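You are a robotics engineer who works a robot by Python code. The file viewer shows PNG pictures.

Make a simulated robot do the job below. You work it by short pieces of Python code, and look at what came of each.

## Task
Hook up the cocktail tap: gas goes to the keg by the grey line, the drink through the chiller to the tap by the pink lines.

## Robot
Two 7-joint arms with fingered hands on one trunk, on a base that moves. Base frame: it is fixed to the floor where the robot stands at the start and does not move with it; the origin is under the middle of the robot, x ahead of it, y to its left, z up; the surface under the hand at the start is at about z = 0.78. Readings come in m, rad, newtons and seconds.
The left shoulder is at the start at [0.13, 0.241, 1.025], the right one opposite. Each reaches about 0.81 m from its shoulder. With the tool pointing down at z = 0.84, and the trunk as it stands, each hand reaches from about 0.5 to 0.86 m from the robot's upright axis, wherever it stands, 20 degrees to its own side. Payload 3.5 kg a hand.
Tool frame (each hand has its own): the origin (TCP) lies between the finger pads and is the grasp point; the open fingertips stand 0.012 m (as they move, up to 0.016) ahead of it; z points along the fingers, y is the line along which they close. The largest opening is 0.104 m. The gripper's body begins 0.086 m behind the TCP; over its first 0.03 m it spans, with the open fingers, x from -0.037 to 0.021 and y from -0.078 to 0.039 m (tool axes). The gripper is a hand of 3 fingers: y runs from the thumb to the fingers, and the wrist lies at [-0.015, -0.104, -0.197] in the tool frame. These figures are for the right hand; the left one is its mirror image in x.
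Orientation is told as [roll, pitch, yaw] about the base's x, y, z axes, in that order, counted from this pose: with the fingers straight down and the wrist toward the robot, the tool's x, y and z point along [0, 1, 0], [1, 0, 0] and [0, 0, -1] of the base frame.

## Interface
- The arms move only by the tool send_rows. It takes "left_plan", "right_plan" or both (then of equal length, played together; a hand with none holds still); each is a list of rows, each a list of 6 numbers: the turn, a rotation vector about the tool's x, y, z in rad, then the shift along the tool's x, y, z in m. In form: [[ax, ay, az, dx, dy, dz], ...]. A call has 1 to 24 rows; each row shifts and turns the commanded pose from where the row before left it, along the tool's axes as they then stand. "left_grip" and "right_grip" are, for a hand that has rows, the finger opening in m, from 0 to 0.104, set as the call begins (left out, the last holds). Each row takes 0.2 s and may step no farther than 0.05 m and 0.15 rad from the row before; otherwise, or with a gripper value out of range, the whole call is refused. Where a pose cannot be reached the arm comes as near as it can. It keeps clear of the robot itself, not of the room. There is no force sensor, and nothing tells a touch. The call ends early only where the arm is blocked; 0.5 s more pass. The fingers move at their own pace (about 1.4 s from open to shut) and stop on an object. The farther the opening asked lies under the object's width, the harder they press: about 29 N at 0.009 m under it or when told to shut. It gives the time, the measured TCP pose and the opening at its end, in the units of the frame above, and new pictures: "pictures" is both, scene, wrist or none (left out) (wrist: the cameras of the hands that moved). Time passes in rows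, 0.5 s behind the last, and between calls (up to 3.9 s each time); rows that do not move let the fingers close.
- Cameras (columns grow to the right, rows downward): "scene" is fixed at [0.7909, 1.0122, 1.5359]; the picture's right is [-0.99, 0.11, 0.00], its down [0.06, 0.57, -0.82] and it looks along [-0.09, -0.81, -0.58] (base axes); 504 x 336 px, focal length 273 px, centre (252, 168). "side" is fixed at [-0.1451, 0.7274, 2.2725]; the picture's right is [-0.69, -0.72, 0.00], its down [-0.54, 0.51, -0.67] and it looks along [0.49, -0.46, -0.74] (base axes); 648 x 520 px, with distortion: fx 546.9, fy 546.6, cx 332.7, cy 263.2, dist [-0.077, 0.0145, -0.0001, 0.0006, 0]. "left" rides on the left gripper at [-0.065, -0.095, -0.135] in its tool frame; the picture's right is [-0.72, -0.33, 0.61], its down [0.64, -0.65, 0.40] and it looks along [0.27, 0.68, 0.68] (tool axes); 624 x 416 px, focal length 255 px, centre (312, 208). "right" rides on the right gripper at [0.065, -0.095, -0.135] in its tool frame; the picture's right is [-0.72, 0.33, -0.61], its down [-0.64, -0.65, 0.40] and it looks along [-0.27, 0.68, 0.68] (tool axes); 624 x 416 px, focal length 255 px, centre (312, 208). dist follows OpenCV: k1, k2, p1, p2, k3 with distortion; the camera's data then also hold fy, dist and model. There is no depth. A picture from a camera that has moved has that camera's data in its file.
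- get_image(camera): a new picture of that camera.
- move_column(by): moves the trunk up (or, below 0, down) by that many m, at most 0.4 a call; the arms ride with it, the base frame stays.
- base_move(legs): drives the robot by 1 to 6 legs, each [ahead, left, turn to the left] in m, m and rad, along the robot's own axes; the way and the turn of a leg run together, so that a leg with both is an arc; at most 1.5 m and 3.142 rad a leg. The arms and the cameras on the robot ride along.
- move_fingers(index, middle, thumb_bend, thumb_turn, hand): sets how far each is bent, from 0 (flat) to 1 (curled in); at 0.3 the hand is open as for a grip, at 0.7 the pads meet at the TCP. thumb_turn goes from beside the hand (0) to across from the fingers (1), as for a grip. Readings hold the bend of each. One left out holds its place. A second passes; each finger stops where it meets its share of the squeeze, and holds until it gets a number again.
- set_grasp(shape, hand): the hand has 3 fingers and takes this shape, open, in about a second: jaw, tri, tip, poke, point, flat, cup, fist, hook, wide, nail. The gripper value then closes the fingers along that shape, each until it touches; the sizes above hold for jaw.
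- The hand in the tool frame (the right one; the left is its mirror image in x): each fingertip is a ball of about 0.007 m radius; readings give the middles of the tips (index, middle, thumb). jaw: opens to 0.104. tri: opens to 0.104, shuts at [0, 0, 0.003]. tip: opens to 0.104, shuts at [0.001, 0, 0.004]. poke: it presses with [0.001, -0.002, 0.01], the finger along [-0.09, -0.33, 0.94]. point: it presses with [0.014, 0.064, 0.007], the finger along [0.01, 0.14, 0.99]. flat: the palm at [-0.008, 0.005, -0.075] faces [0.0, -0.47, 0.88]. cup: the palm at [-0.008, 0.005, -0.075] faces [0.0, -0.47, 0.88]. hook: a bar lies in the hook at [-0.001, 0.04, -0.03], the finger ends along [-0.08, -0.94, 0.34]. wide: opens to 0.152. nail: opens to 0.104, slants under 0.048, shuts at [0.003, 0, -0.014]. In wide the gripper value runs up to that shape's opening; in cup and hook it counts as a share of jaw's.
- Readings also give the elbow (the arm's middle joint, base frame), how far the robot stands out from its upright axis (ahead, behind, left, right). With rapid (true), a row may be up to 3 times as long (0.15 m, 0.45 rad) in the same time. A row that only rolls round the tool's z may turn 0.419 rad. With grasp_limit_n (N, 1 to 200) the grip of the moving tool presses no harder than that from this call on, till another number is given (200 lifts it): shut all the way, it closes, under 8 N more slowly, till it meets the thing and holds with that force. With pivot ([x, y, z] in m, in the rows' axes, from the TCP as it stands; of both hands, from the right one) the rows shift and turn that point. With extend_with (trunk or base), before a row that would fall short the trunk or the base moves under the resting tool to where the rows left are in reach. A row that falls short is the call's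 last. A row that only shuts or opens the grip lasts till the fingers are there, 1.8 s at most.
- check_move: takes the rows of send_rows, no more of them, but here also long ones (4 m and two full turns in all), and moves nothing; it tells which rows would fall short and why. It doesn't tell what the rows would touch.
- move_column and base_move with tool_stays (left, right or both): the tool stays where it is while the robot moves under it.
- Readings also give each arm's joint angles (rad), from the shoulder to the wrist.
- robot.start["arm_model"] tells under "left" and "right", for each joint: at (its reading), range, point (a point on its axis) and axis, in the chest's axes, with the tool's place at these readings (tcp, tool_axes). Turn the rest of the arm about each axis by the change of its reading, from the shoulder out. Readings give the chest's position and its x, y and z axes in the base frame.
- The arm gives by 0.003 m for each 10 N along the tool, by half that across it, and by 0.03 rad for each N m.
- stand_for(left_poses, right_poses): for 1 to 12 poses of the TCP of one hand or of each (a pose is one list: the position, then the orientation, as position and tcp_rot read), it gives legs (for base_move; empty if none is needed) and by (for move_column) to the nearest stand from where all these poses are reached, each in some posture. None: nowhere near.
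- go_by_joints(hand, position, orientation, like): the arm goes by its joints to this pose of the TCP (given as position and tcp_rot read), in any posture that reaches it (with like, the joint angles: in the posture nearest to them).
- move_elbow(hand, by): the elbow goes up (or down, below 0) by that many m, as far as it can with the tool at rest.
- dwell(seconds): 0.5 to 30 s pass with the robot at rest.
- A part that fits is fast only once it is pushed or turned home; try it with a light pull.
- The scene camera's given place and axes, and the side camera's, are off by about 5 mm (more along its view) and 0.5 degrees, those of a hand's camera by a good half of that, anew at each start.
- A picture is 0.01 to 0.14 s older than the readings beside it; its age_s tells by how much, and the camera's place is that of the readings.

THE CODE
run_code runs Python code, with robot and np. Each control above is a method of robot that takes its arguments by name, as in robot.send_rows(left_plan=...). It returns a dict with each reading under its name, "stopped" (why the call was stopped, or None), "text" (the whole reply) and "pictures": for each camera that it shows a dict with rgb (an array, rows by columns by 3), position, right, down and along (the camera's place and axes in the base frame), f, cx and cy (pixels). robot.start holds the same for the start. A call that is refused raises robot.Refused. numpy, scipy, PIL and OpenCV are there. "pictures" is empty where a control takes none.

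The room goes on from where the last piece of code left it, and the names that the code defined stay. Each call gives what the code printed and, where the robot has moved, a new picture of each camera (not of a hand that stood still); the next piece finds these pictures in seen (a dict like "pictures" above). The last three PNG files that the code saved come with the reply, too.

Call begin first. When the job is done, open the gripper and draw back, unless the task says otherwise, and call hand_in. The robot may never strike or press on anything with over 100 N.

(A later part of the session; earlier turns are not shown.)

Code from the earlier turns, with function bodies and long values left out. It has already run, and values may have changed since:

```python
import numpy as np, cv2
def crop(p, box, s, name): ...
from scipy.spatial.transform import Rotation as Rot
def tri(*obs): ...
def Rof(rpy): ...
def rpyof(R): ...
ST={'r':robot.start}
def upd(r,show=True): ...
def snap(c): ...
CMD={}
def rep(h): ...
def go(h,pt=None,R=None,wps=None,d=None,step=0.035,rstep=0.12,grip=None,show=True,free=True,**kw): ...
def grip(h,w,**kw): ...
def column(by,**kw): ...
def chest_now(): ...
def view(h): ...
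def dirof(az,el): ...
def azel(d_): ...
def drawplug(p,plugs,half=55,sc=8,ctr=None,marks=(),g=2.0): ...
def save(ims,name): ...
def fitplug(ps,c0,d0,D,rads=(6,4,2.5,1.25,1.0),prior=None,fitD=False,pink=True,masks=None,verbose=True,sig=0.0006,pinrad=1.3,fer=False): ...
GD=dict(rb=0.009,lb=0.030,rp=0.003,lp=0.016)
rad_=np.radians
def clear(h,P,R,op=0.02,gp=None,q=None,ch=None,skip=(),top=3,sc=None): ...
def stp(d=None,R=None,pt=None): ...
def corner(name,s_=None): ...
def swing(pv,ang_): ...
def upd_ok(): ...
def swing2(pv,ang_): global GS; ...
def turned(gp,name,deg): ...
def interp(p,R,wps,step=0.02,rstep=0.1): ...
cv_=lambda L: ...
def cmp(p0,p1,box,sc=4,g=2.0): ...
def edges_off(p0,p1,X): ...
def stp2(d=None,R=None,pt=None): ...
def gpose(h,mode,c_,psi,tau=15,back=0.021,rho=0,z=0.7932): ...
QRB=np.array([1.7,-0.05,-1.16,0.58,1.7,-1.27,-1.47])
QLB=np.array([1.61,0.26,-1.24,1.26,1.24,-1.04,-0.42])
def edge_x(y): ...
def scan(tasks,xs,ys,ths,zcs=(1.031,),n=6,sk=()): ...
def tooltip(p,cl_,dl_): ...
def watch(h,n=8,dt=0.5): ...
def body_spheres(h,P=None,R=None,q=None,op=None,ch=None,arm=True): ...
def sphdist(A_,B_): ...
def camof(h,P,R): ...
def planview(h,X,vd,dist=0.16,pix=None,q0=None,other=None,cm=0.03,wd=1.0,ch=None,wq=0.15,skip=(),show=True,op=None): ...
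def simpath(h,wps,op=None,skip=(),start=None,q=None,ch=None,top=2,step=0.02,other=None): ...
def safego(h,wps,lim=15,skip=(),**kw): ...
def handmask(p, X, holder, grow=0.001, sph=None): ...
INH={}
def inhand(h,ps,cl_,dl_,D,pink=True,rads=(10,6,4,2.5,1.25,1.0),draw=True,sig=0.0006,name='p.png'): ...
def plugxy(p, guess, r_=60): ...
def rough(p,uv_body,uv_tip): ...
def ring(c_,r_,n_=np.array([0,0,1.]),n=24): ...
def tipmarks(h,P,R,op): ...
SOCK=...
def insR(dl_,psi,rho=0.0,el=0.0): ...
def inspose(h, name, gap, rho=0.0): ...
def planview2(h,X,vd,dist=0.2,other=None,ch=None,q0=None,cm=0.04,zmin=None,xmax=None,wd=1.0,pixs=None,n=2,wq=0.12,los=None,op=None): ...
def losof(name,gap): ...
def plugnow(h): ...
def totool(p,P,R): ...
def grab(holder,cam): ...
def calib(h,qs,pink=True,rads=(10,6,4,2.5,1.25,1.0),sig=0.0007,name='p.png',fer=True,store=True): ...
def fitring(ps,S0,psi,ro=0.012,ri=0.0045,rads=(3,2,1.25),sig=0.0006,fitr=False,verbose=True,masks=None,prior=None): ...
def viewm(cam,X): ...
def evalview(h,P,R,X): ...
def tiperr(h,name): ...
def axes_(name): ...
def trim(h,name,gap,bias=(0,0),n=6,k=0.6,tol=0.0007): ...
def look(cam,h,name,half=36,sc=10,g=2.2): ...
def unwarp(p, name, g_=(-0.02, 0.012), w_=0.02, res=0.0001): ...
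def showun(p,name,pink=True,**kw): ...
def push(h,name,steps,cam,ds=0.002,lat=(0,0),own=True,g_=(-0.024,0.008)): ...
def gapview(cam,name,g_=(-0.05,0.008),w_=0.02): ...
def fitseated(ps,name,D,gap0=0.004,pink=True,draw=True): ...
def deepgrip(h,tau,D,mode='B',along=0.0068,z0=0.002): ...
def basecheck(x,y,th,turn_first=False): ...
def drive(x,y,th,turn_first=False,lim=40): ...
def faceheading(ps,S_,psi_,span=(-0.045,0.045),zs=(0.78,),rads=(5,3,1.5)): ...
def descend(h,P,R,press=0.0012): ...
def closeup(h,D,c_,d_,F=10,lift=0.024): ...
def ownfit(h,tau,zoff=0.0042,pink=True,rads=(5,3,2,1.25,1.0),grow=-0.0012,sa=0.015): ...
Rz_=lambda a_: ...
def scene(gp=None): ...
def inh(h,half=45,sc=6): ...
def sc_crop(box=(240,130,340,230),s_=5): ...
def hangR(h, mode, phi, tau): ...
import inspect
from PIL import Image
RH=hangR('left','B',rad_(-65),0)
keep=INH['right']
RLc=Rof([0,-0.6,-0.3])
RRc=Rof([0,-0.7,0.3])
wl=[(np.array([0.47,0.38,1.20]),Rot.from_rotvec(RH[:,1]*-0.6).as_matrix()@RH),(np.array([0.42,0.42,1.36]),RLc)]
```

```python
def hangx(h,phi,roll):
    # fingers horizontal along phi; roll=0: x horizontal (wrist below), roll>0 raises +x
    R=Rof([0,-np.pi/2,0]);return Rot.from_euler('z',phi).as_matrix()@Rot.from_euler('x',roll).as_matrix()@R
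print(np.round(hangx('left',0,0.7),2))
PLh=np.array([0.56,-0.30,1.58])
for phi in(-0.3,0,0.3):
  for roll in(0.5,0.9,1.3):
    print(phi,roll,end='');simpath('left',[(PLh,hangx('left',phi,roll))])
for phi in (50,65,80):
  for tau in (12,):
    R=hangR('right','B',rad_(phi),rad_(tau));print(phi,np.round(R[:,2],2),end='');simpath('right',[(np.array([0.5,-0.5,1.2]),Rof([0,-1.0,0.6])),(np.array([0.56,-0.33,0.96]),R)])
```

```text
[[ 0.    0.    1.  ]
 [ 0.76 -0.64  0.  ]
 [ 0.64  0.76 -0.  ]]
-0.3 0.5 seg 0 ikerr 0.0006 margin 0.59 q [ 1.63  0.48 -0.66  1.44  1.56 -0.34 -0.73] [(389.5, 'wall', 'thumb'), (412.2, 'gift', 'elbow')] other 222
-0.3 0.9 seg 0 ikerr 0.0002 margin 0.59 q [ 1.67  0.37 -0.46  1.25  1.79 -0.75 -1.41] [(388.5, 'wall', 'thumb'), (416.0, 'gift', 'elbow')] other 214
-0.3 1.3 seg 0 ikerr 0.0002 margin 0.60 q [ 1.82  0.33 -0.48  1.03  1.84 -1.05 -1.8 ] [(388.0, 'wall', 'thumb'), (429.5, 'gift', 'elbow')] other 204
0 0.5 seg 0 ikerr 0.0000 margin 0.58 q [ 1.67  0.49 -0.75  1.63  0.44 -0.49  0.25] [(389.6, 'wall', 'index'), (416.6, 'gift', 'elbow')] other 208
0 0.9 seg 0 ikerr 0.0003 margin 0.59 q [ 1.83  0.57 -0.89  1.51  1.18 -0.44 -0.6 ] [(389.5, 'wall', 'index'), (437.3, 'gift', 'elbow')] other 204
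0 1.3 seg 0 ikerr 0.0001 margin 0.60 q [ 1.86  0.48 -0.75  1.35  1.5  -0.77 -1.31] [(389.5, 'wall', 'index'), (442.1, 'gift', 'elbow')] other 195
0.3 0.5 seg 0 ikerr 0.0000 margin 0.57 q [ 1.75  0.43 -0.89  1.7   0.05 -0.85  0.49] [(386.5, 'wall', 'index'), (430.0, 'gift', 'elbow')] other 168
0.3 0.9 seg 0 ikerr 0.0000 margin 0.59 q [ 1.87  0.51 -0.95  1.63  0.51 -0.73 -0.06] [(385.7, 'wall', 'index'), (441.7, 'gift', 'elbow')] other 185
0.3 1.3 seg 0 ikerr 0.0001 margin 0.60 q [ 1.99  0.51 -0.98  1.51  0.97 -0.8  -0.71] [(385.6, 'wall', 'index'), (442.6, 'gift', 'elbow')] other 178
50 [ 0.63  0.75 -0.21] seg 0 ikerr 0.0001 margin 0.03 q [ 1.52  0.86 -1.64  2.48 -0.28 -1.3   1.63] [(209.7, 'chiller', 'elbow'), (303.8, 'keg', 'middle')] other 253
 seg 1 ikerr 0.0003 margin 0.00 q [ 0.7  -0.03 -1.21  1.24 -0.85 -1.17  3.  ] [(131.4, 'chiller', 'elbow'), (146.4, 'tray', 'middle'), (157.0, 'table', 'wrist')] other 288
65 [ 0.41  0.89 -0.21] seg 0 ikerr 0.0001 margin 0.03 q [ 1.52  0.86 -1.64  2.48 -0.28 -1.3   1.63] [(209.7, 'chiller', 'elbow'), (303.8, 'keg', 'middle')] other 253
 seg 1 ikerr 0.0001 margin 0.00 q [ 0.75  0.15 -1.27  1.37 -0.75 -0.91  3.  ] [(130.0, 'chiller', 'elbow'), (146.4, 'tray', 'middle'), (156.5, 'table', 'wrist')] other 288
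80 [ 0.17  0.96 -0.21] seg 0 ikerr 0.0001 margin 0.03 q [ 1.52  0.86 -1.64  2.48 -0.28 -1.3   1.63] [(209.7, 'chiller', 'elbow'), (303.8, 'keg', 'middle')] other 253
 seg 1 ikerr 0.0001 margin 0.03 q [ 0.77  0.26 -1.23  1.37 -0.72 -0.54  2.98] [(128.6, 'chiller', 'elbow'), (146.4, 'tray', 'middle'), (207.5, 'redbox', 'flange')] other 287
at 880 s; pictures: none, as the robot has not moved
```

```python
PLh=np.array([0.59,-0.33,1.58]);RLh=hangx('left',0.1,0.9)
simpath('left',[(PLh,RLh)])
for phi in (75,90):
    R=hangR('right','B',rad_(phi),rad_(12))
    for mid in([0,-0.4,0.9],[0.5,-0.5,1.0],[0,-0.7,1.1]):
        print(phi,mid);simpath('right',[(np.array([0.60,-0.46,1.2]),Rof(mid)),(np.array([0.60,-0.37,0.99]),R)])
```

```text
seg 0 ikerr 0.0001 margin 0.60 q [ 1.88  0.45 -0.98  1.45  0.79 -0.47 -0.28] [(356.3, 'wall', 'index'), (435.2, 'gift', 'elbow')] other 171
75 [0, -0.4, 0.9]
 seg 0 ikerr 0.0001 margin 0.48 q [ 1.79  0.7  -1.51  1.73  1.17 -0.77  0.62] [(255.2, 'keg', 'middle'), (271.6, 'chiller', 'elbow'), (370.1, 'wall', 'middle')] other 250
 seg 1 ikerr 0.0001 margin 0.50 q [ 0.49  0.1  -0.61  1.46 -0.29 -0.4   2.04] [(128.3, 'chiller', 'elbow'), (163.8, 'redbox', 'flange'), (176.4, 'tray', 'middle')] other 257
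75 [0.5, -0.5, 1.0]
 seg 0 ikerr 0.0002 margin 0.49 q [ 1.44  0.66 -1.1   1.37  2.03 -0.8  -0.26] [(200.4, 'chiller', 'elbow'), (206.6, 'keg', 'wrist'), (369.6, 'wall', 'middle')] other 261
 seg 1 ikerr 0.0011 margin 0.28 q [ 0.38 -0.12 -0.31  1.46  0.1  -0.37  1.32] [(123.6, 'chiller', 'forearm'), (163.8, 'redbox', 'flange'), (176.4, 'tray', 'middle')] other 278
75 [0, -0.7, 1.1]
 seg 0 ikerr 0.0004 margin 0.45 q [ 1.8   0.83 -1.72  1.77  1.11 -0.2   0.57] [(251.7, 'keg', 'flange'), (259.4, 'chiller', 'elbow')] other 255
 seg 1 ikerr 0.0003 margin 0.37 q [ 0.41 -0.04 -0.42  1.46 -0.05 -0.37  1.6 ] [(127.6, 'chiller', 'elbow'), (163.8, 'redbox', 'flange'), (176.4, 'tray', 'middle')] other 268
90 [0, -0.4, 0.9]
 seg 0 ikerr 0.0001 margin 0.48 q [ 1.79  0.7  -1.51  1.73  1.17 -0.77  0.62] [(255.2, 'keg', 'middle'), (271.6, 'chiller', 'elbow'), (370.1, 'wall', 'middle')] other 250
 seg 1 ikerr 0.0001 margin 0.70 q [ 0.69  0.3  -0.83  1.34  0.45 -0.19  1.62] [(116.0, 'chiller', 'forearm'), (147.9, 'redbox', 'wrist'), (195.0, 'keg', 'palm')] other 257
90 [0.5, -0.5, 1.0]
 seg 0 ikerr 0.0002 margin 0.49 q [ 1.44  0.66 -1.1   1.37  2.03 -0.8  -0.26] [(200.4, 'chiller', 'elbow'), (206.6, 'keg', 'wrist'), (369.6, 'wall', 'middle')] other 261
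 seg 1 ikerr 0.0003 margin 0.61 q [ 1.12  0.45 -1.59  1.34  2.25  0.36  0.42] [(115.3, 'chiller', 'forearm'), (137.3, 'redbox', 'wrist'), (160.5, 'keg', 'wrist')] other 278
90 [0, -0.7, 1.1]
 seg 0 ikerr 0.0004 margin 0.45 q [ 1.8   0.83 -1.72  1.77  1.11 -0.2   0.57] [(251.7, 'keg', 'flange'), (259.4, 'chiller', 'elbow')] other 255
 seg 1 ikerr 0.0002 margin 0.67 q [ 0.65  0.27 -0.77  1.34  0.6  -0.21  1.41] [(115.4, 'chiller', 'forearm'), (145.4, 'redbox', 'wrist'), (193.5, 'keg', 'palm')] other 268
at 880 s; pictures: none, as the robot has not moved
```

```python
PLh=np.array([0.59,-0.31,1.62])
ok=safego('right',[(np.array([0.58,-0.50,1.28]),Rof([0,-0.7,0.9]))],lim=40)
ok=safego('left',[(PLh,RLh)],lim=40)
RRr=Rof([0,-1.0,1.35])
ok=safego('right',[(np.array([0.59,-0.40,1.08]),RRr)],lim=40)
save([inh('right',half=60,sc=6),inh('left',half=60,sc=6)],'a.png')
```

```text
seg 0 ikerr 0.0001 margin 0.45 q [ 1.82  0.94 -1.45  1.99  0.95 -0.61  0.83] [(275.9, 'chiller', 'elbow'), (292.5, 'keg', 'thumb')] other 263
right at [ 0.582  -0.5019  1.2805] [0.007, -0.702, 0.894] meas-cmd mm [ 2.  -1.9  0.5] rot [ 0.005  0.003 -0.001] open 0.0112 bend [0.66, 0.7, 0.65, 1.0] elb [0.3773, -0.9298, 1.2998] q [1.784, 0.939, -1.421, 1.981, 0.935, -0.613, 0.822] t 881.6
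 seg 0 ikerr 0.0002 margin 0.59 q [ 1.94  0.43 -0.94  1.31  1.03 -0.47 -0.52] [(357.6, 'wall', 'index'), (443.2, 'gift', 'elbow')] other 258
left at [ 0.5906 -0.312   1.6214] [1.572, -0.672, -1.47] meas-cmd mm [ 0.6 -2.   1.4] rot [-0.001 -0.001  0.002] open 0.0122 bend [0.67, 0.67, 0.64, 1.0] elb [0.2258, -0.1344, 1.3645] q [1.925, 0.415, -0.906, 1.304, 1.016, -0.489, -0.541] t 885.2
 seg 0 ikerr 0.0001 margin 0.53 q [ 1.26  0.6  -1.53  1.36  0.52  0.43  0.74] [(134.0, 'chiller', 'forearm'), (153.7, 'keg', 'wrist')] other 271
right at [ 0.589  -0.4011  1.0776] [0.0, -1.0, 1.35] meas-cmd mm [-1.  -1.1 -2.4] rot [-0. -0. -0.] open 0.0113 bend [0.67, 0.7, 0.65, 1.0] elb [0.4011, -0.8387, 1.1756] q [1.267, 0.602, -1.538, 1.358, 0.545, 0.428, 0.726] t 887.5
at 888 s; pictures: scene, right, left, side, a.png
```

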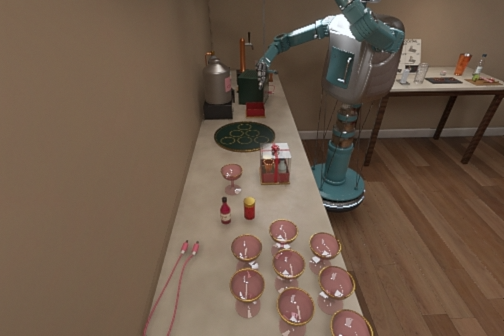

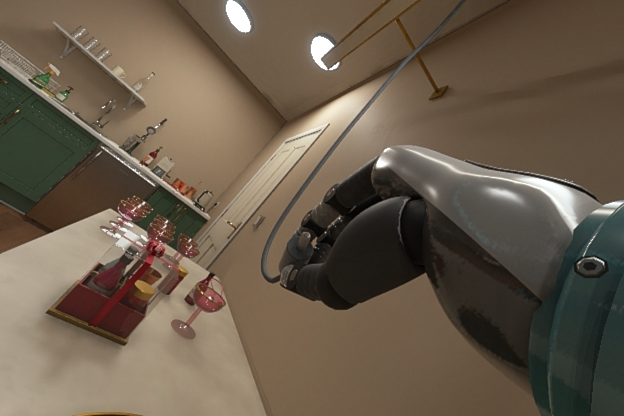

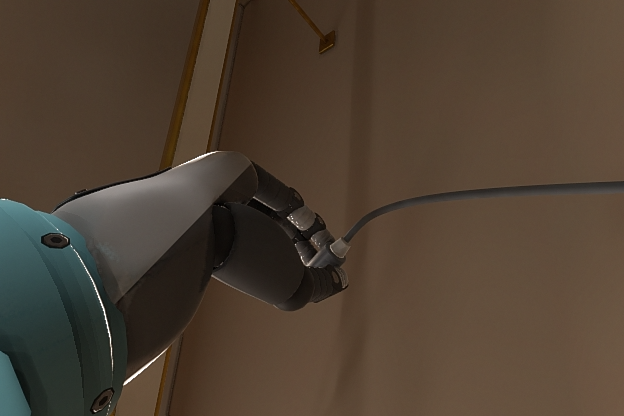

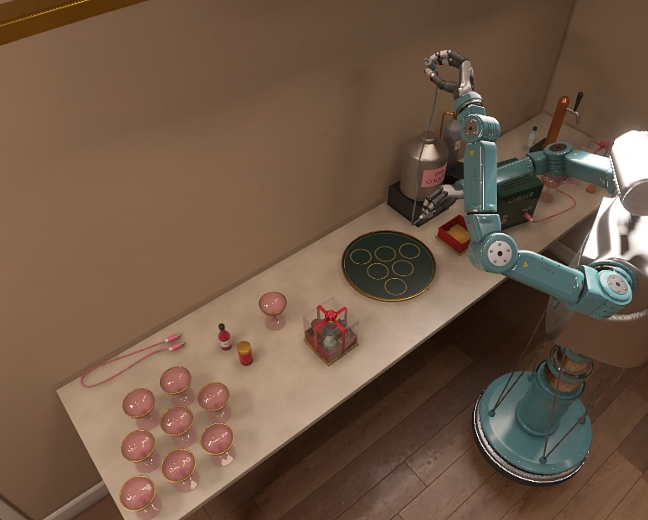

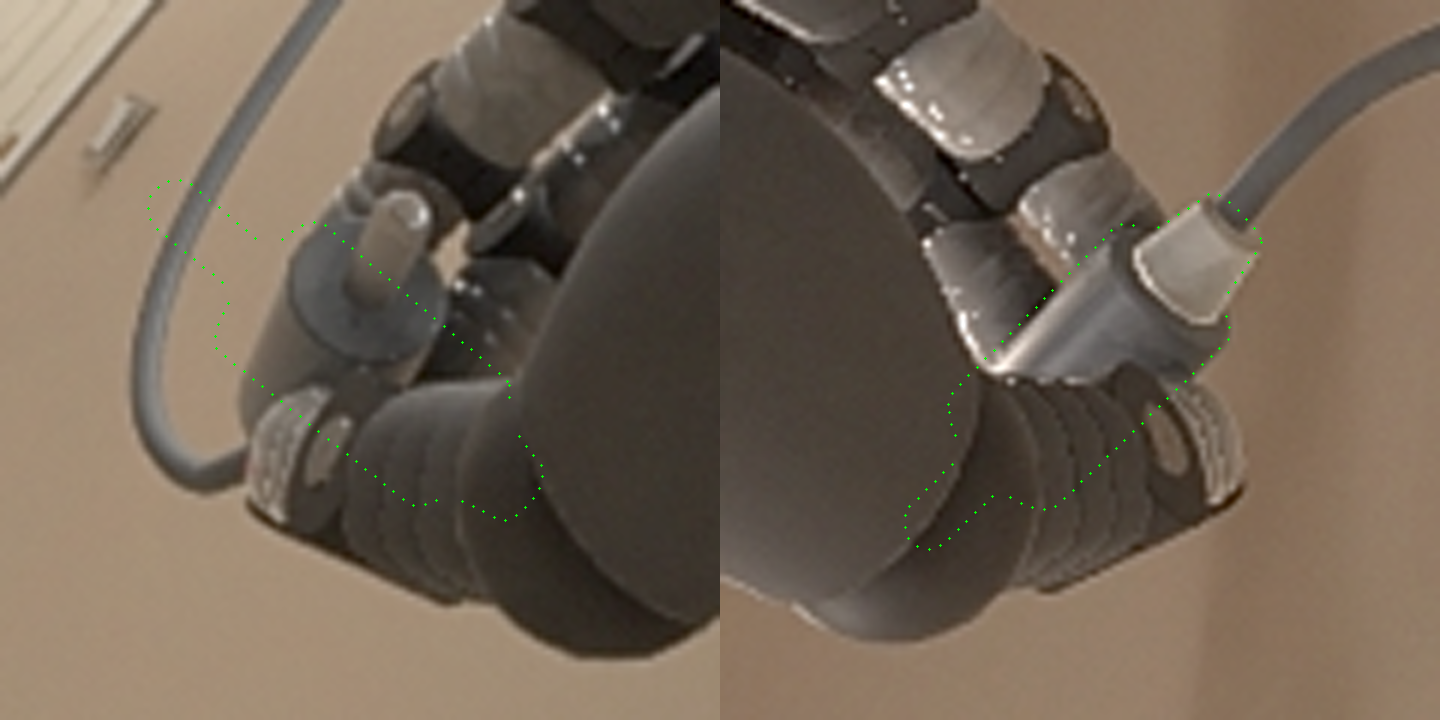

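```python
ok=safego('right',[(np.array([0.59,-0.375,1.035]),Rof([0,-1.4,1.35]))],lim=40,step=0.015,rstep=0.08)
p1=view('right')
if ok:
    grip('right',0.05);upd(robot.dwell(seconds=0.5),False);p2=view('right')
    go('right',d=[-0.015,-0.06,-0.01],step=0.01);p3=view('right')
    save([p1['rgb'][100:400,150:450],p2['rgb'][100:400,150:450],p3['rgb'][100:400,150:450]],'a.png')
print(ST['r']['left_opening'])
```

```text
seg 0 ikerr 0.0003 margin 0.65 q [ 1.01  0.25 -1.38  0.75  0.56  1.05  0.56] [(86.2, 'redbox', 'wrist'), (87.8, 'chiller', 'forearm'), (151.9, 'keg', 'wrist')] other 371
right at [ 0.5879 -0.3782  1.0339] [0.014, -1.398, 1.333] meas-cmd mm [-2.1 -3.2 -1.1] rot [-0.001  0.003 -0.003] open 0.012 bend [0.67, 0.7, 0.65, 1.0] elb [0.3699, -0.7516, 1.0946] q [0.997, 0.262, -1.365, 0.763, 0.55, 1.04, 0.564] t 890.9
right at [ 0.588  -0.3782  1.034 ] [0.014, -1.396, 1.333] meas-cmd mm [-1.4 -2.2 -0.7] rot [-0.003  0.002 -0.002] open 0.0497 bend [0.51, 0.51, 0.51, 1.0] elb [0.3699, -0.7516, 1.0946] q [0.997, 0.264, -1.365, 0.766, 0.55, 1.038, 0.564] t 892.7
  tips [[0.0062, 0.0324, 0.0035], [-0.0117, 0.0326, 0.004], [0.0007, -0.0337, 0.0029]]
right at [ 0.5751 -0.4353  1.0247] [0.015, -1.396, 1.331] meas-cmd mm [0.7 0.7 0. ] rot [-0.003  0.003 -0.003] open 0.0498 bend [0.51, 0.51, 0.51, 1.0] elb [0.3597, -0.811, 1.0878] q [0.923, 0.456, -1.342, 0.983, 0.546, 1.035, 0.538] t 895.5
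0.0126
at 896 s; pictures: scene, right, side, a.png
```

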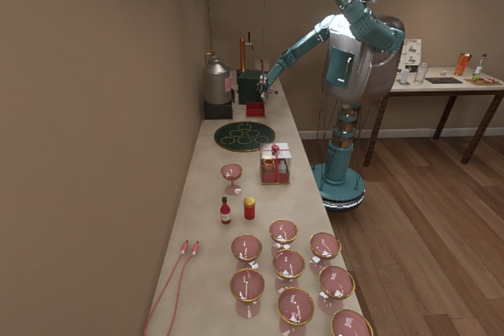

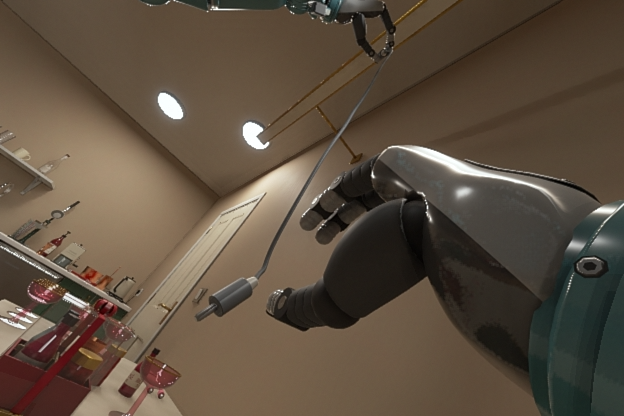

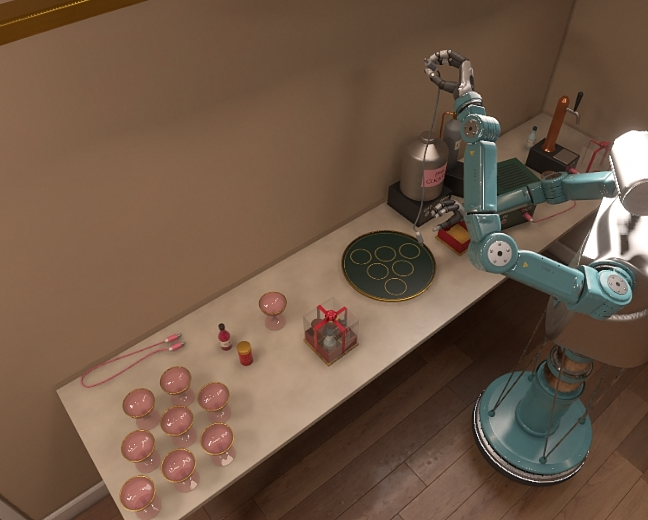

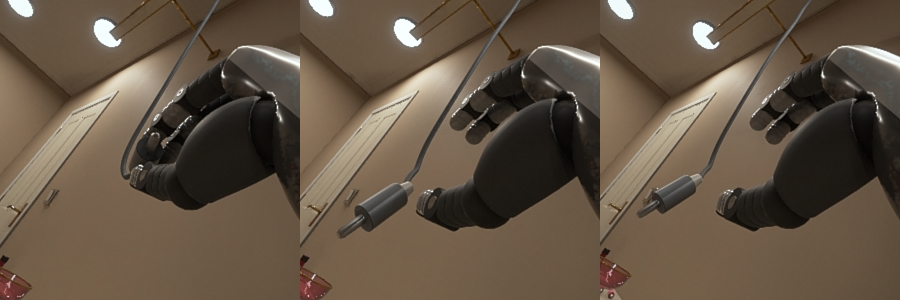

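```python
deepgrip('right',12,GD,'B',along=0.004,z0=0.001)
A_=axes_('kGAS')
P0,Rv=inspose('right','kGAS',0.045,35);print(P0,rpyof(Rv))
wps=[(np.array([0.56,-0.50,1.10]),Rof([0,-0.8,1.2])),(np.array([0.60,-0.58,1.10]),Rof([0.2,-0.1,1.2])),(P0+[-0.02,0,0.12],Rv),(P0+[0,0,0.035],Rv)]
simpath('right',wps)
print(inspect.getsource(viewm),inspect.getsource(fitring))
```

```text
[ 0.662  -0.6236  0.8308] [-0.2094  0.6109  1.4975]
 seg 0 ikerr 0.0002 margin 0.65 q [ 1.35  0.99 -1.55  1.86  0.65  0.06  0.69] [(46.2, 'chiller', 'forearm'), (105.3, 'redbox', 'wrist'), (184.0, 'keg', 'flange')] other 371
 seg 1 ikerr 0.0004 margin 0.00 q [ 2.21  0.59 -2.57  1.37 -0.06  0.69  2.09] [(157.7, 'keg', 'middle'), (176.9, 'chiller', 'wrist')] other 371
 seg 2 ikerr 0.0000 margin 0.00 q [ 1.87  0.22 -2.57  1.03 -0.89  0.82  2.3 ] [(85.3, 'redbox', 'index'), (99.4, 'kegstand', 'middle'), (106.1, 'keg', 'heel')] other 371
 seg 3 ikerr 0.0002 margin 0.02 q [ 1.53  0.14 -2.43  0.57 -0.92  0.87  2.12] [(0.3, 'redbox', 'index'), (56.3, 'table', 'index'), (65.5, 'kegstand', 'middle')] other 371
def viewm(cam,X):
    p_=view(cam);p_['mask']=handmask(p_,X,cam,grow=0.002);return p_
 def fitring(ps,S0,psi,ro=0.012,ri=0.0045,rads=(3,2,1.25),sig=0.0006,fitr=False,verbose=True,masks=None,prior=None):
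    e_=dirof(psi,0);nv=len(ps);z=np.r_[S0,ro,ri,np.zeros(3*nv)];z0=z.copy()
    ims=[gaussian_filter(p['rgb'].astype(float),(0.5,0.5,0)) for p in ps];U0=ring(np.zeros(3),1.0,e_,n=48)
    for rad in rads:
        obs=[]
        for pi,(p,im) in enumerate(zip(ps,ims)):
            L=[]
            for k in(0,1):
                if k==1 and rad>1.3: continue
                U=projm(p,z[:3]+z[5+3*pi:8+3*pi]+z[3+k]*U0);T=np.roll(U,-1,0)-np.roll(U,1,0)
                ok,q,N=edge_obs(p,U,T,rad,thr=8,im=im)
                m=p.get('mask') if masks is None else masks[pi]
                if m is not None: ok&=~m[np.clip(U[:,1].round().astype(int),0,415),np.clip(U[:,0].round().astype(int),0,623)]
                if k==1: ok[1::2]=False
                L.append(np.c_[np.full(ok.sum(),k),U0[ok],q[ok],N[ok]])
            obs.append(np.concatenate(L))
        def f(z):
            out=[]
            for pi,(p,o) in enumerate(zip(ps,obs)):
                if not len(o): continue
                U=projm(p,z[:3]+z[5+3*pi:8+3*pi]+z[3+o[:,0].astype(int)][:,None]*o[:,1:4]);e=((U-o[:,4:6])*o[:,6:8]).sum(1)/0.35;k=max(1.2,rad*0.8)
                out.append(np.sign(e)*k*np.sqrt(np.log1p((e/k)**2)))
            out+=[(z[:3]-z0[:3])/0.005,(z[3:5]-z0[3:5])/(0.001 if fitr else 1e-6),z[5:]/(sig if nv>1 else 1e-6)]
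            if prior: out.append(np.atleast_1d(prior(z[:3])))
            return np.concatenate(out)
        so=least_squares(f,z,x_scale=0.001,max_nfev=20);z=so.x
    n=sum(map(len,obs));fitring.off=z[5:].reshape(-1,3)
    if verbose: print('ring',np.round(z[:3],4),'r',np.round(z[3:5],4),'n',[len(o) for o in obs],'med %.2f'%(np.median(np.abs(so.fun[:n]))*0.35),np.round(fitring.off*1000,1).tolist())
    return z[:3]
at 896 s; pictures: none, as the robot has not moved
```

```python
P0,Rv=inspose('right','kGAS',0.03,35)
wps=[(np.array([0.58,-0.46,1.10]),RRr),(np.array([0.56,-0.52,1.28]),Rof([0,-0.6,0.8])),(np.array([0.60,-0.58,1.15]),Rof([0.0,0.0,0.9])),(P0+[-0.02,0,0.14],Rv),(P0+[0,0,0.05],Rv)]
simpath('right',wps,op=0.02)
```

```text
seg 0 ikerr 0.0001 margin 0.98 q [ 1.28  0.8  -1.53  1.54  0.5   0.44  0.8 ] [(50.5, 'chiller', 'forearm'), (115.8, 'redbox', 'wrist'), (155.2, 'keg', 'wrist')] other 371
 seg 1 ikerr 0.0001 margin 0.43 q [ 1.87  0.96 -1.43  2.08  0.97 -0.83  0.91] [(152.7, 'chiller', 'wrist'), (181.9, 'keg', 'wrist')] other 267
 seg 2 ikerr 0.0001 margin 0.47 q [ 1.81  0.83 -1.54  1.63  1.56 -1.07  0.21] [(163.7, 'keg', 'middle'), (251.0, 'chiller', 'thumb')] other 280
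 seg 3 ikerr 0.0001 margin 0.77 q [ 1.57  0.4  -1.73  0.94  1.52 -1.24 -0.77] [(85.7, 'keg', 'middle'), (107.4, 'kegstand', 'middle'), (190.5, 'chiller', 'thumb')] other 368
 seg 4 ikerr 0.0007 margin 0.33 q [ 1.37  0.14 -1.68  0.37  1.55 -1.1  -1.09] [(26.8, 'redbox', 'index'), (46.5, 'kegstand', 'middle'), (82.1, 'keg', 'middle')] other 371
at 896 s; pictures: none, as the robot has not moved
```

```python
grip('right',0.02)
ok=safego('right',wps[:3],lim=40)
column(-0.07,tool_stays='both')
print(chest_now()[0])
ok=safego('right',[(P0+[-0.02,0,0.14],Rv),(P0+[-0.01,0,0.06],Rv)],lim=20)
S_,psi_=SOCK['kGAS'];pv=[viewm('right',S_)]
for dv in ([-0.02,0.06,0.03],[-0.02,-0.06,0.06]):
    if safego('right',[(P0+dv+[0,0,0.02],Rv)],lim=15): pv.append(viewm('right',S_))
save([drawplug(p_,[],half=40,sc=6,ctr=S_,marks=[ring(S_,0.012,dirof(psi_,0))],g=2.2) for p_ in pv],'a.png')
```

```text
right at [ 0.5752 -0.4356  1.0247] [0.012, -1.397, 1.333] meas-cmd mm [0.6 0.2 0. ] rot [-0.001  0.001 -0.003] open 0.0208 bend [0.63, 0.63, 0.62, 1.0] elb [0.3602, -0.8122, 1.0901] q [0.923, 0.457, -1.342, 0.983, 0.546, 1.037, 0.538] t 901.7
  tips [[0.0058, 0.0167, 0.0038], [-0.011, 0.0173, 0.0045], [-0.0003, -0.0169, 0.0027]]
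 seg 0 ikerr 0.0001 margin 0.98 q [ 1.28  0.8  -1.53  1.54  0.5   0.44  0.8 ] [(50.5, 'chiller', 'forearm'), (115.8, 'redbox', 'wrist'), (155.2, 'keg', 'wrist')] other 371
 seg 1 ikerr 0.0001 margin 0.43 q [ 1.87  0.96 -1.43  2.08  0.97 -0.83  0.91] [(152.7, 'chiller', 'wrist'), (181.9, 'keg', 'wrist')] other 267
 seg 2 ikerr 0.0001 margin 0.47 q [ 1.81  0.83 -1.54  1.63  1.56 -1.07  0.21] [(163.6, 'keg', 'middle'), (250.7, 'chiller', 'thumb')] other 280
right at [ 0.5991 -0.5807  1.15  ] [0.004, -0.002, 0.905] meas-cmd mm [-0.9 -0.7  0. ] rot [0.004 0.002 0.005] open 0.0208 bend [0.63, 0.63, 0.62, 1.0] elb [0.3897, -0.9008, 1.3132] q [1.829, 0.827, -1.578, 1.621, 1.581, -1.051, 0.199] t 907.6
t 909.5 stopped None base [0.0119, -0.5538, 0.275] trunk [-0.297, 0.457]
  left [0.5891, -0.3127, 1.6213] [1.572, -0.675, -1.472] open 0.0125 elb [0.2303, -0.1587, 1.3483] q [2.178, 0.332, -0.93, 1.068, 1.237, -0.539, -0.71]
  right [0.5994, -0.5815, 1.151] [0.004, -0.003, 0.903] open 0.0208 elb [0.3976, -0.9, 1.2691] q [2.019, 0.826, -1.536, 1.62, 1.677, -1.189, 0.209]
[ 0.0562 -0.5367  1.2022]
 seg 0 ikerr 0.0000 margin 0.66 q [ 1.77  0.49 -1.74  1.14  1.57 -1.34 -0.69] [(85.8, 'keg', 'middle'), (107.2, 'kegstand', 'middle'), (180.4, 'chiller', 'thumb')] other 369
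 seg 1 ikerr 0.0000 margin 0.69 q [ 1.62  0.43 -1.76  1.    1.52 -1.21 -0.74] [(33.8, 'redbox', 'index'), (56.9, 'kegstand', 'middle'), (84.0, 'keg', 'middle')] other 371
right at [ 0.6698 -0.6246  0.8898] [-0.21, 0.612, 1.495] meas-cmd mm [ 2.8  0.1 -1. ] rot [-0.001 -0.    -0.002] open 0.0208 bend [0.63, 0.63, 0.62, 1.0] elb [0.4432, -0.7789, 1.1702] q [1.618, 0.415, -1.761, 0.974, 1.52, -1.206, -0.75] t 912.5
 seg 0 ikerr 0.0000 margin 0.66 q [ 1.59  0.26 -1.75  0.87  1.51 -1.21 -0.7 ] [(30.5, 'redbox', 'index'), (59.6, 'kegstand', 'middle'), (70.1, 'tray', 'middle')] other 371
right at [ 0.6586 -0.5649  0.8801] [-0.212, 0.612, 1.495] meas-cmd mm [ 1.6 -0.2 -0.7] rot [-0.001 -0.002 -0.001] open 0.0208 bend [0.63, 0.63, 0.62, 1.0] elb [0.4364, -0.7259, 1.1637] q [1.597, 0.243, -1.777, 0.84, 1.529, -1.201, -0.709] t 913.4
 seg 0 ikerr 0.0001 margin 0.71 q [ 1.67  0.63 -1.76  1.22  1.51 -1.23 -0.73] [(32.7, 'redbox', 'index'), (66.9, 'kegstand', 'middle')] other 371
right at [ 0.6589 -0.6855  0.913 ] [-0.214, 0.612, 1.493] meas-cmd mm [ 1.9 -0.8  2.2] rot [-0.001 -0.004 -0.002] open 0.0208 bend [0.63, 0.63, 0.62, 1.0] elb [0.4317, -0.8412, 1.1925] q [1.676, 0.632, -1.777, 1.21, 1.515, -1.22, -0.74] t 914.7
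at 915 s; pictures: scene, right, side, a.png
```

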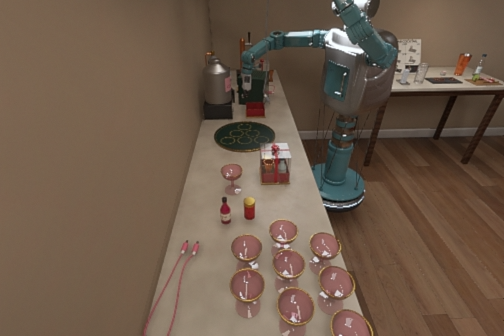

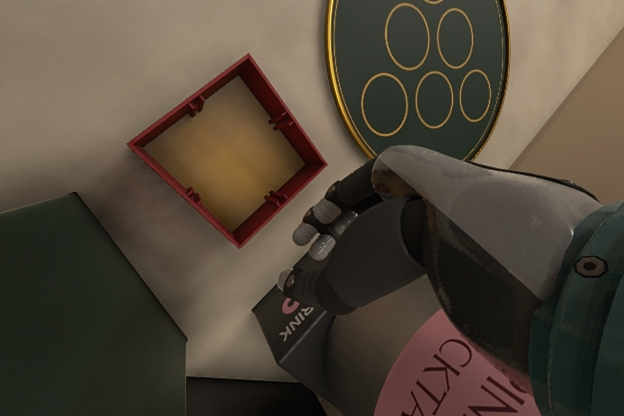

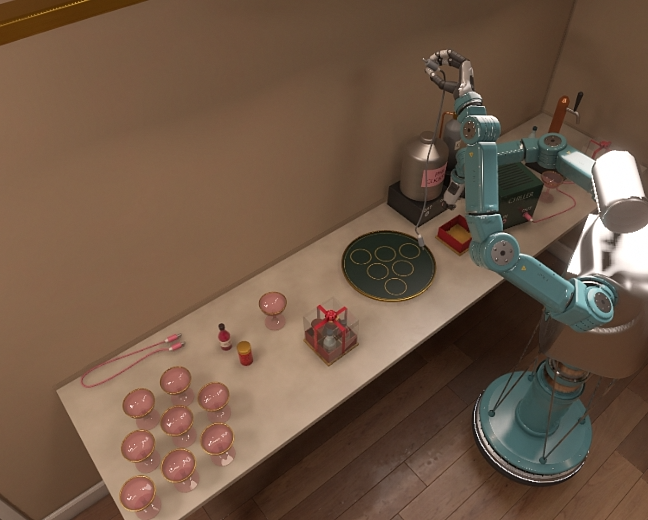

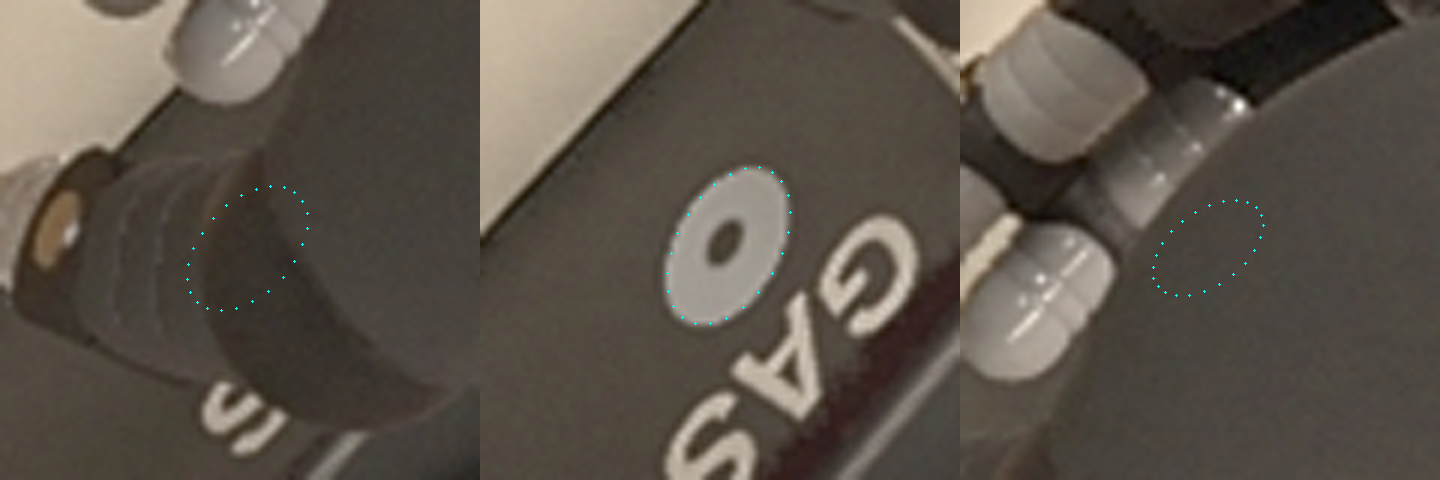

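```python
pv=[pv[1]];SD,_=SOCK['DRINK'];pd_=[]
for dv in ([-0.06,0.035,0.06],[0.0,0.04,0.01],[-0.02,0.13,0.02]):
    if safego('right',[(P0+dv+[0,0,0.05],Rv),(P0+dv+[0,0,0.02],Rv)],lim=12,show=False): pv.append(viewm('right',S_))
Sg=fitring(pv,S_,psi_,ri=0.0037,fitr=True)
Sd=fitring(pv,SD,psi_,ri=0.0045,fitr=True)
print(Sg,Sd,np.degrees(np.arctan2(*(Sg-Sd)[[1,0]]))-90,np.linalg.norm(Sg-Sd))
save([drawplug(p_,[],half=34,sc=6,ctr=Sg,marks=[ring(Sg,0.012,dirof(psi_,0))],g=2.2) for p_ in pv],'a.png')
save([drawplug(p_,[],half=34,sc=6,ctr=Sd,marks=[ring(Sd,0.012,dirof(psi_,0))],g=2.2) for p_ in pv],'b.png')
print(faceheading(pv,(Sg+Sd)/2,psi_,span=(-0.08,0.08)))
```

```text
seg 0 ikerr 0.0000 margin 0.70 q [ 1.72  0.47 -1.75  1.29  1.5  -1.31 -0.5 ] [(59.1, 'redbox', 'index'), (76.2, 'kegstand', 'middle')] other 371
 seg 1 ikerr 0.0000 margin 0.72 q [ 1.67  0.46 -1.77  1.27  1.47 -1.26 -0.49] [(55.2, 'redbox', 'index'), (108.1, 'tray', 'middle'), (116.5, 'kegstand', 'middle')] other 371
 seg 0 ikerr 0.0002 margin 0.65 q [ 1.6   0.25 -1.73  0.76  1.53 -1.23 -0.81] [(41.1, 'redbox', 'index'), (51.5, 'kegstand', 'middle')] other 371
 seg 1 ikerr 0.0000 margin 0.62 q [ 1.54  0.21 -1.73  0.68  1.52 -1.18 -0.84] [(20.8, 'redbox', 'index'), (51.0, 'kegstand', 'middle')] other 371
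 seg 0 ikerr 0.0005 margin 0.31 q [ 1.58 -0.09 -1.67  0.36  1.52 -1.27 -0.87] [(34.3, 'redbox', 'thumb'), (57.6, 'tray', 'index'), (99.6, 'table', 'index')] other 364
 seg 1 ikerr 0.0033 margin 0.18 q [ 1.52 -0.16 -1.67  0.21  1.51 -1.22 -0.94] [(54.6, 'tray', 'index'), (69.6, 'table', 'index')] other 357
NOT MOVED: clearance -1
ring [ 0.7406 -0.6301  0.8307] r [0.012  0.0034] n [72, 60, 72] med 0.17 [[0.3, 0.1, 0.2], [0.0, 0.2, -0.1], [-0.3, -0.3, -0.1]]
ring [ 0.7345 -0.7257  0.8292] r [0.0119 0.0044] n [0, 61, 0] med 0.16 [[-0.0, 0.0, -0.0], [-0.0, 0.0, -0.0], [0.0, 0.0, 0.0]]
[ 0.7406 -0.6301  0.8307] [ 0.7345 -0.7257  0.8292] -3.640424740582432 0.09587521402857116
off 1.1 mm heading -4.3 [0.78] [34]
off 0.7 mm heading -4.3 [0.78] [29]
off 0.2 mm heading -4.4 [0.78] [31]
[array([ 0.0011, -0.0757,  0.78  ]), array([ 0.0007, -0.0758,  0.78  ]), array([ 0.0002, -0.0775,  0.78  ])]
at 918 s; pictures: scene, right, side, a.png, b.png
```

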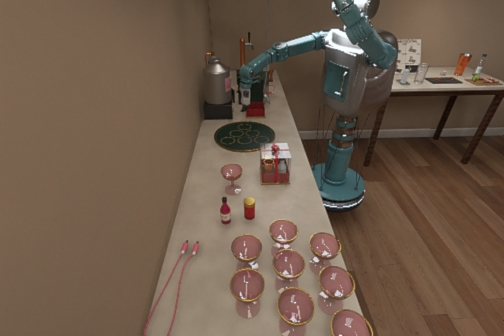

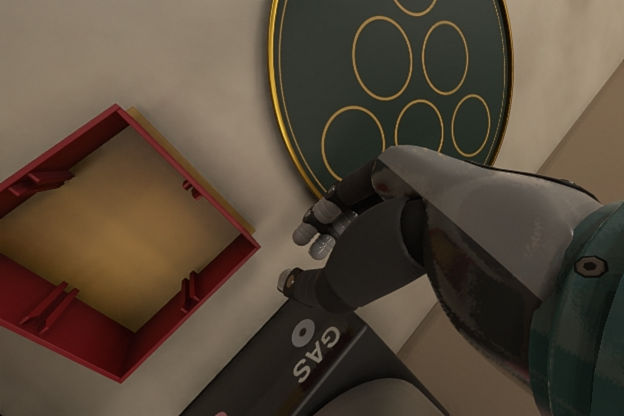

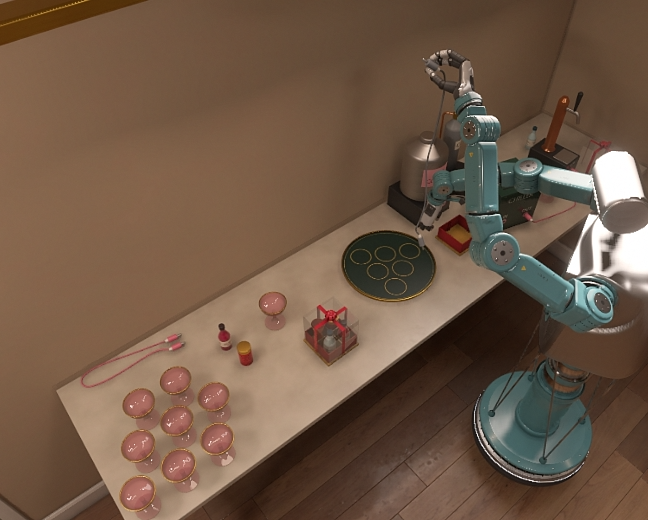

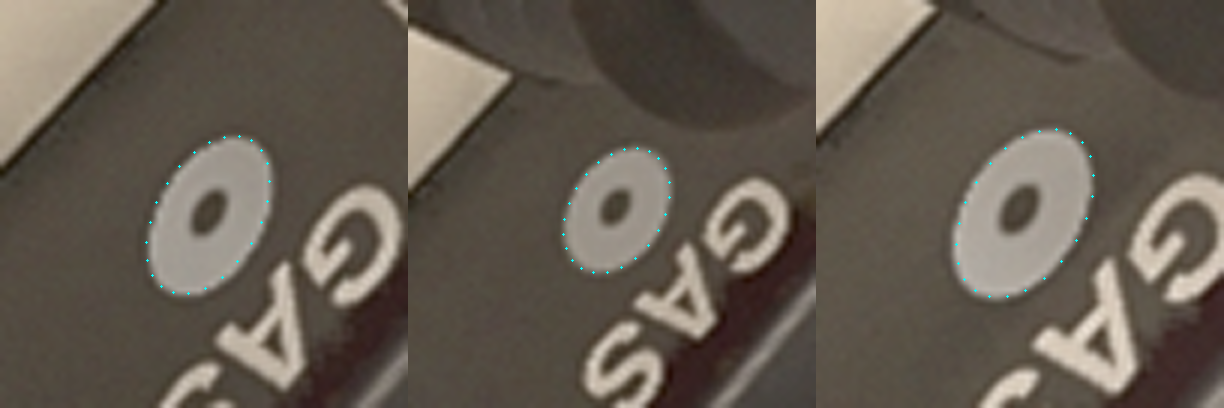

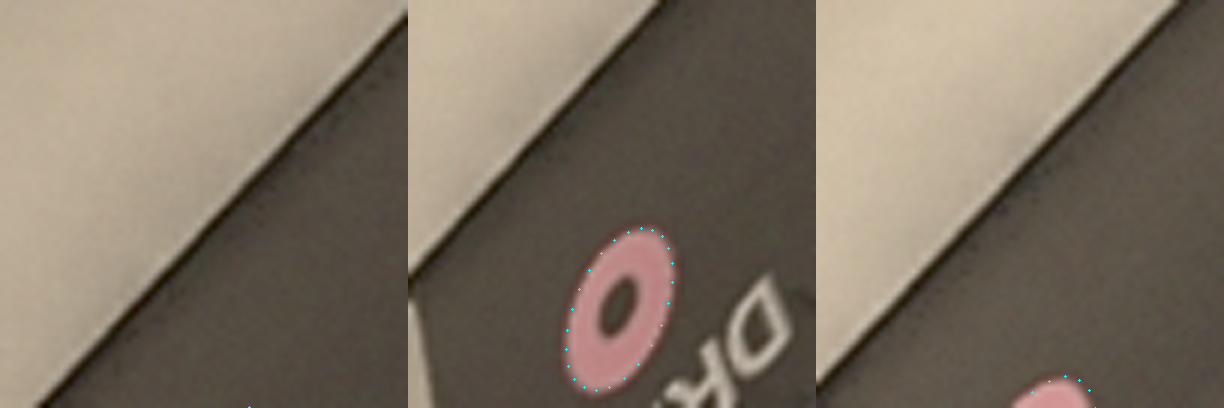

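```python
SOCK['kGAS']=(np.array([0.7408,-0.6301,0.8303]),rad_(-4.3));SOCK['DRINK']=(np.array([0.7338,-0.7258,0.8299]),rad_(-4.3))
RHr=hangR('right','B',rad_(75),rad_(25))
wps=[(CMD['right'][0]+[-0.03,0,0.12],Rv),(np.array([0.56,-0.46,1.03]),RHr)]
ok=safego('right',wps,lim=25,grip=0.07)
pR=view('right');pS=snap('side');Image.fromarray(pR['rgb']).resize((1248,832),Image.LANCZOS).save('a.png');crop(pS,(380,190,480,290),8,'b.png')
```

```text
seg 0 ikerr 0.0001 margin 0.61 q [ 1.75  0.39 -1.68  1.1   1.53 -1.4  -0.63] [(29.0, 'redbox', 'index'), (55.5, 'kegstand', 'middle'), (107.6, 'keg', 'thumb')] other 371
 seg 1 ikerr 0.0001 margin 0.36 q [ 0.9   0.69 -1.02  2.15  0.09 -1.07  2.29] [(80.3, 'chiller', 'elbow'), (117.5, 'keg', 'thumb'), (128.1, 'kegstand', 'middle')] other 371
right at [ 0.561  -0.4606  1.0299] [1.13, -0.002, -0.261] meas-cmd mm [ 1.  -0.6 -0.1] rot [-0.005 -0.001  0.001] open 0.0691 bend [0.43, 0.43, 0.44, 0.99] elb [0.3813, -0.8882, 1.0625] q [1.052, 0.749, -1.185, 2.15, 0.086, -1.052, 2.433] t 924.1
at 924 s; pictures: scene, right, side, a.png, b.png
```

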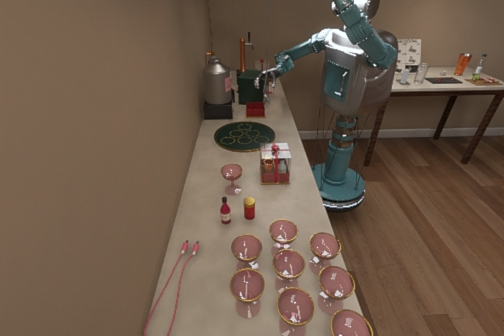

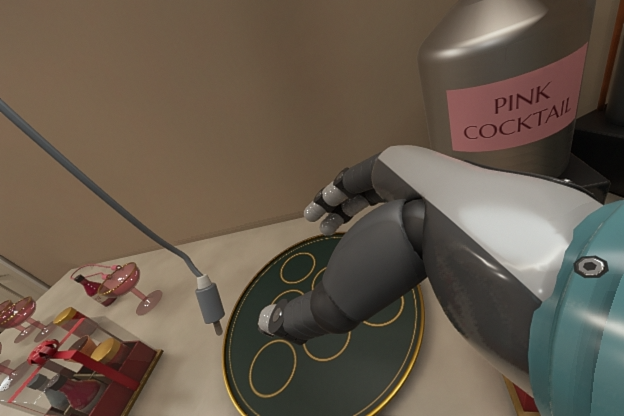

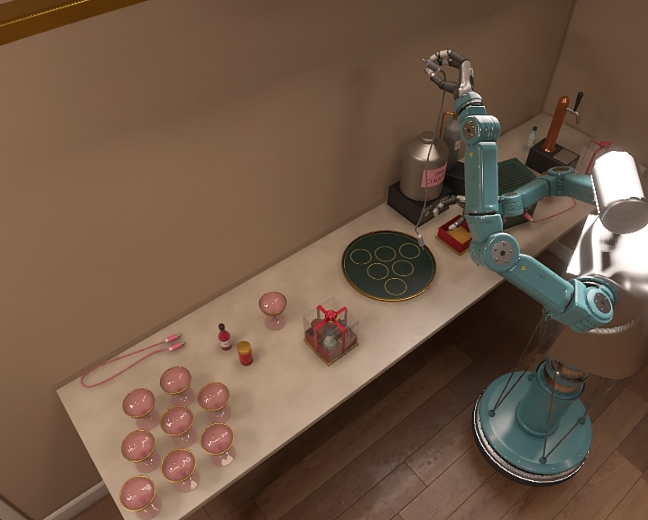

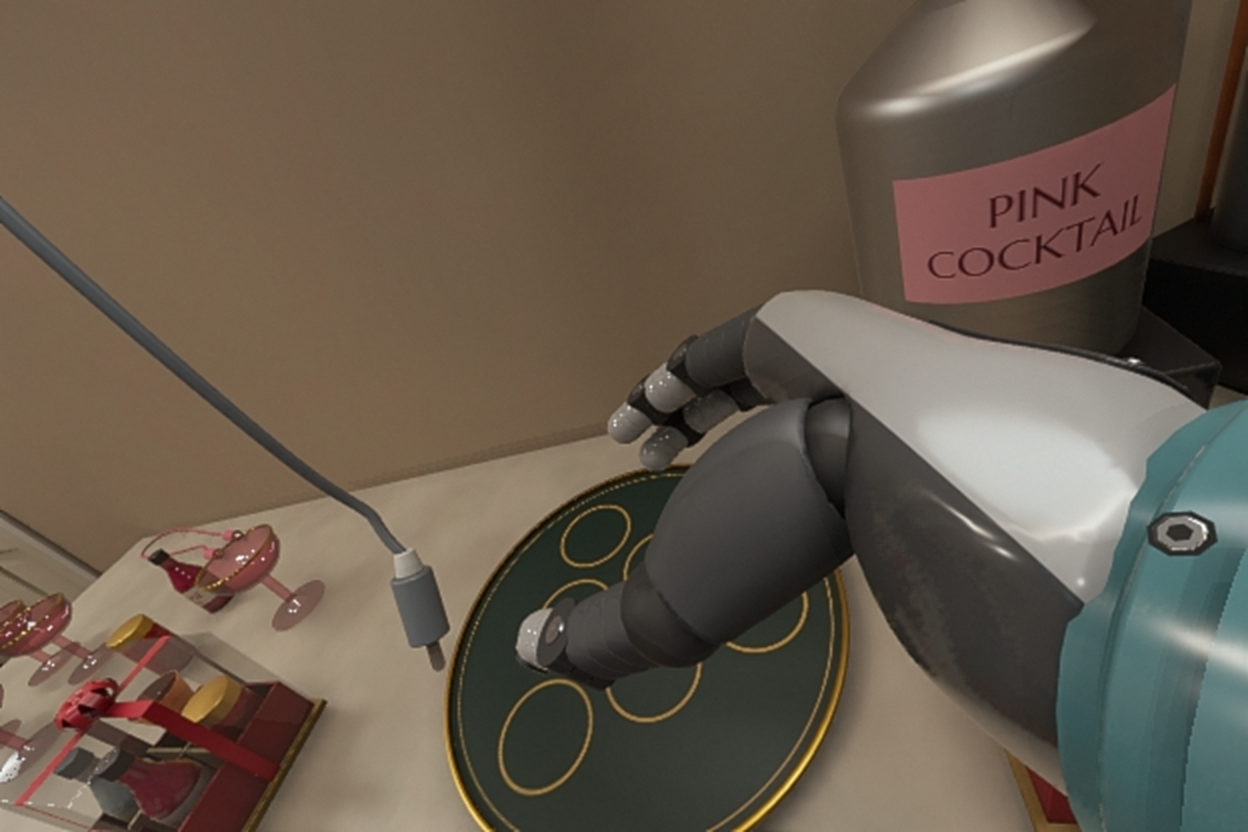

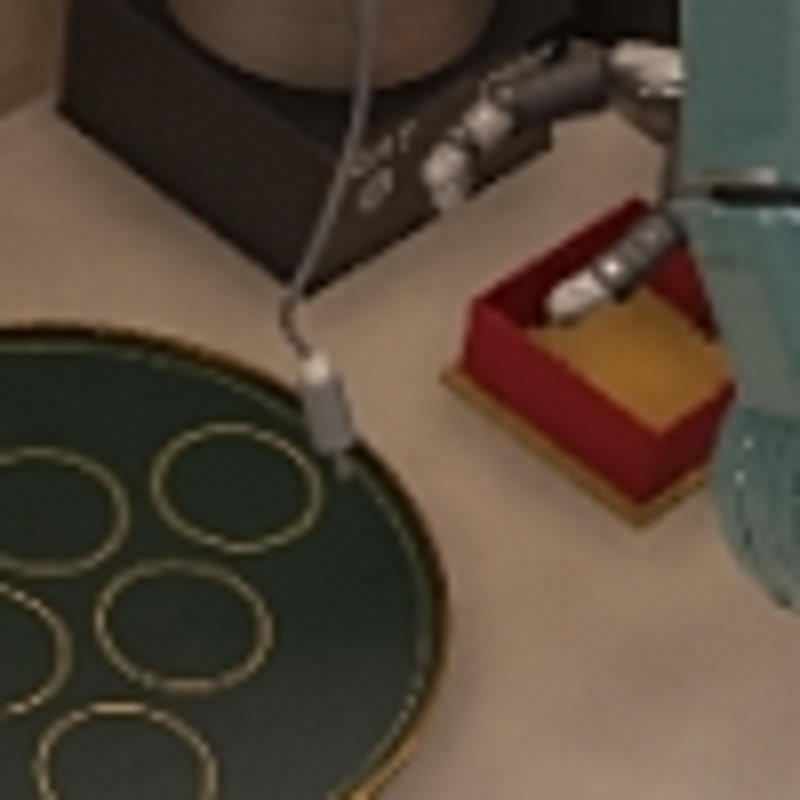

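```python
X0,e=tri((pR,209.3,302.8),(pS,420.5,241.8));X1,e1=tri((pR,218.3,333),(pS,422.5,249));print(X0,e,X1,e1,np.degrees(azel(X1-X0)))
d0=(X1-X0)/np.linalg.norm(X1-X0)
ps=[pR]
for P_ in (X0+[0.01,-0.08,0.04],X0+[-0.04,-0.09,0.0]):
    if safego('right',[(P_,RHr)],lim=20,show=False): ps.append(view('right'))
c,d,_=fitplug(ps,X0,d0,GD,pink=False,fer=True,rads=(9,6,4,2.5,1.25,1.0));print(d)
save([drawplug(p_,[(c,d,GD)],half=45,sc=6,g=1.5) for p_ in ps],'a.png')
```

```text
[ 0.5671 -0.3505  0.9925] [0.0011, 0.0011] [ 0.5532 -0.3496  0.968 ] [0.0001, 0.0001] [176.2789 -60.3109]
 seg 0 ikerr 0.0000 margin 0.42 q [ 1.08  0.64 -1.19  2.03  0.09 -1.05  2.41] [(77.5, 'chiller', 'elbow'), (201.4, 'keg', 'middle')] other 362
 seg 0 ikerr 0.0000 margin 0.35 q [ 0.93  0.66 -1.23  2.17 -0.1  -1.12  2.48] [(76.7, 'chiller', 'elbow'), (176.1, 'redbox', 'palm'), (205.5, 'table', 'elbow')] other 354
plug c [ 0.5676 -0.3528  0.9954] az/el deg [174.6 -60.8] n [(56, 21), (64, 19), (55, 22)] med px 0.22  [[-0.4, 0.1, -0.8], [-0.2, -0.3, -0.7], [0.5, 0.2, 1.5]]
[-0.4854  0.046  -0.8731]
at 926 s; pictures: scene, right, side, a.png
```

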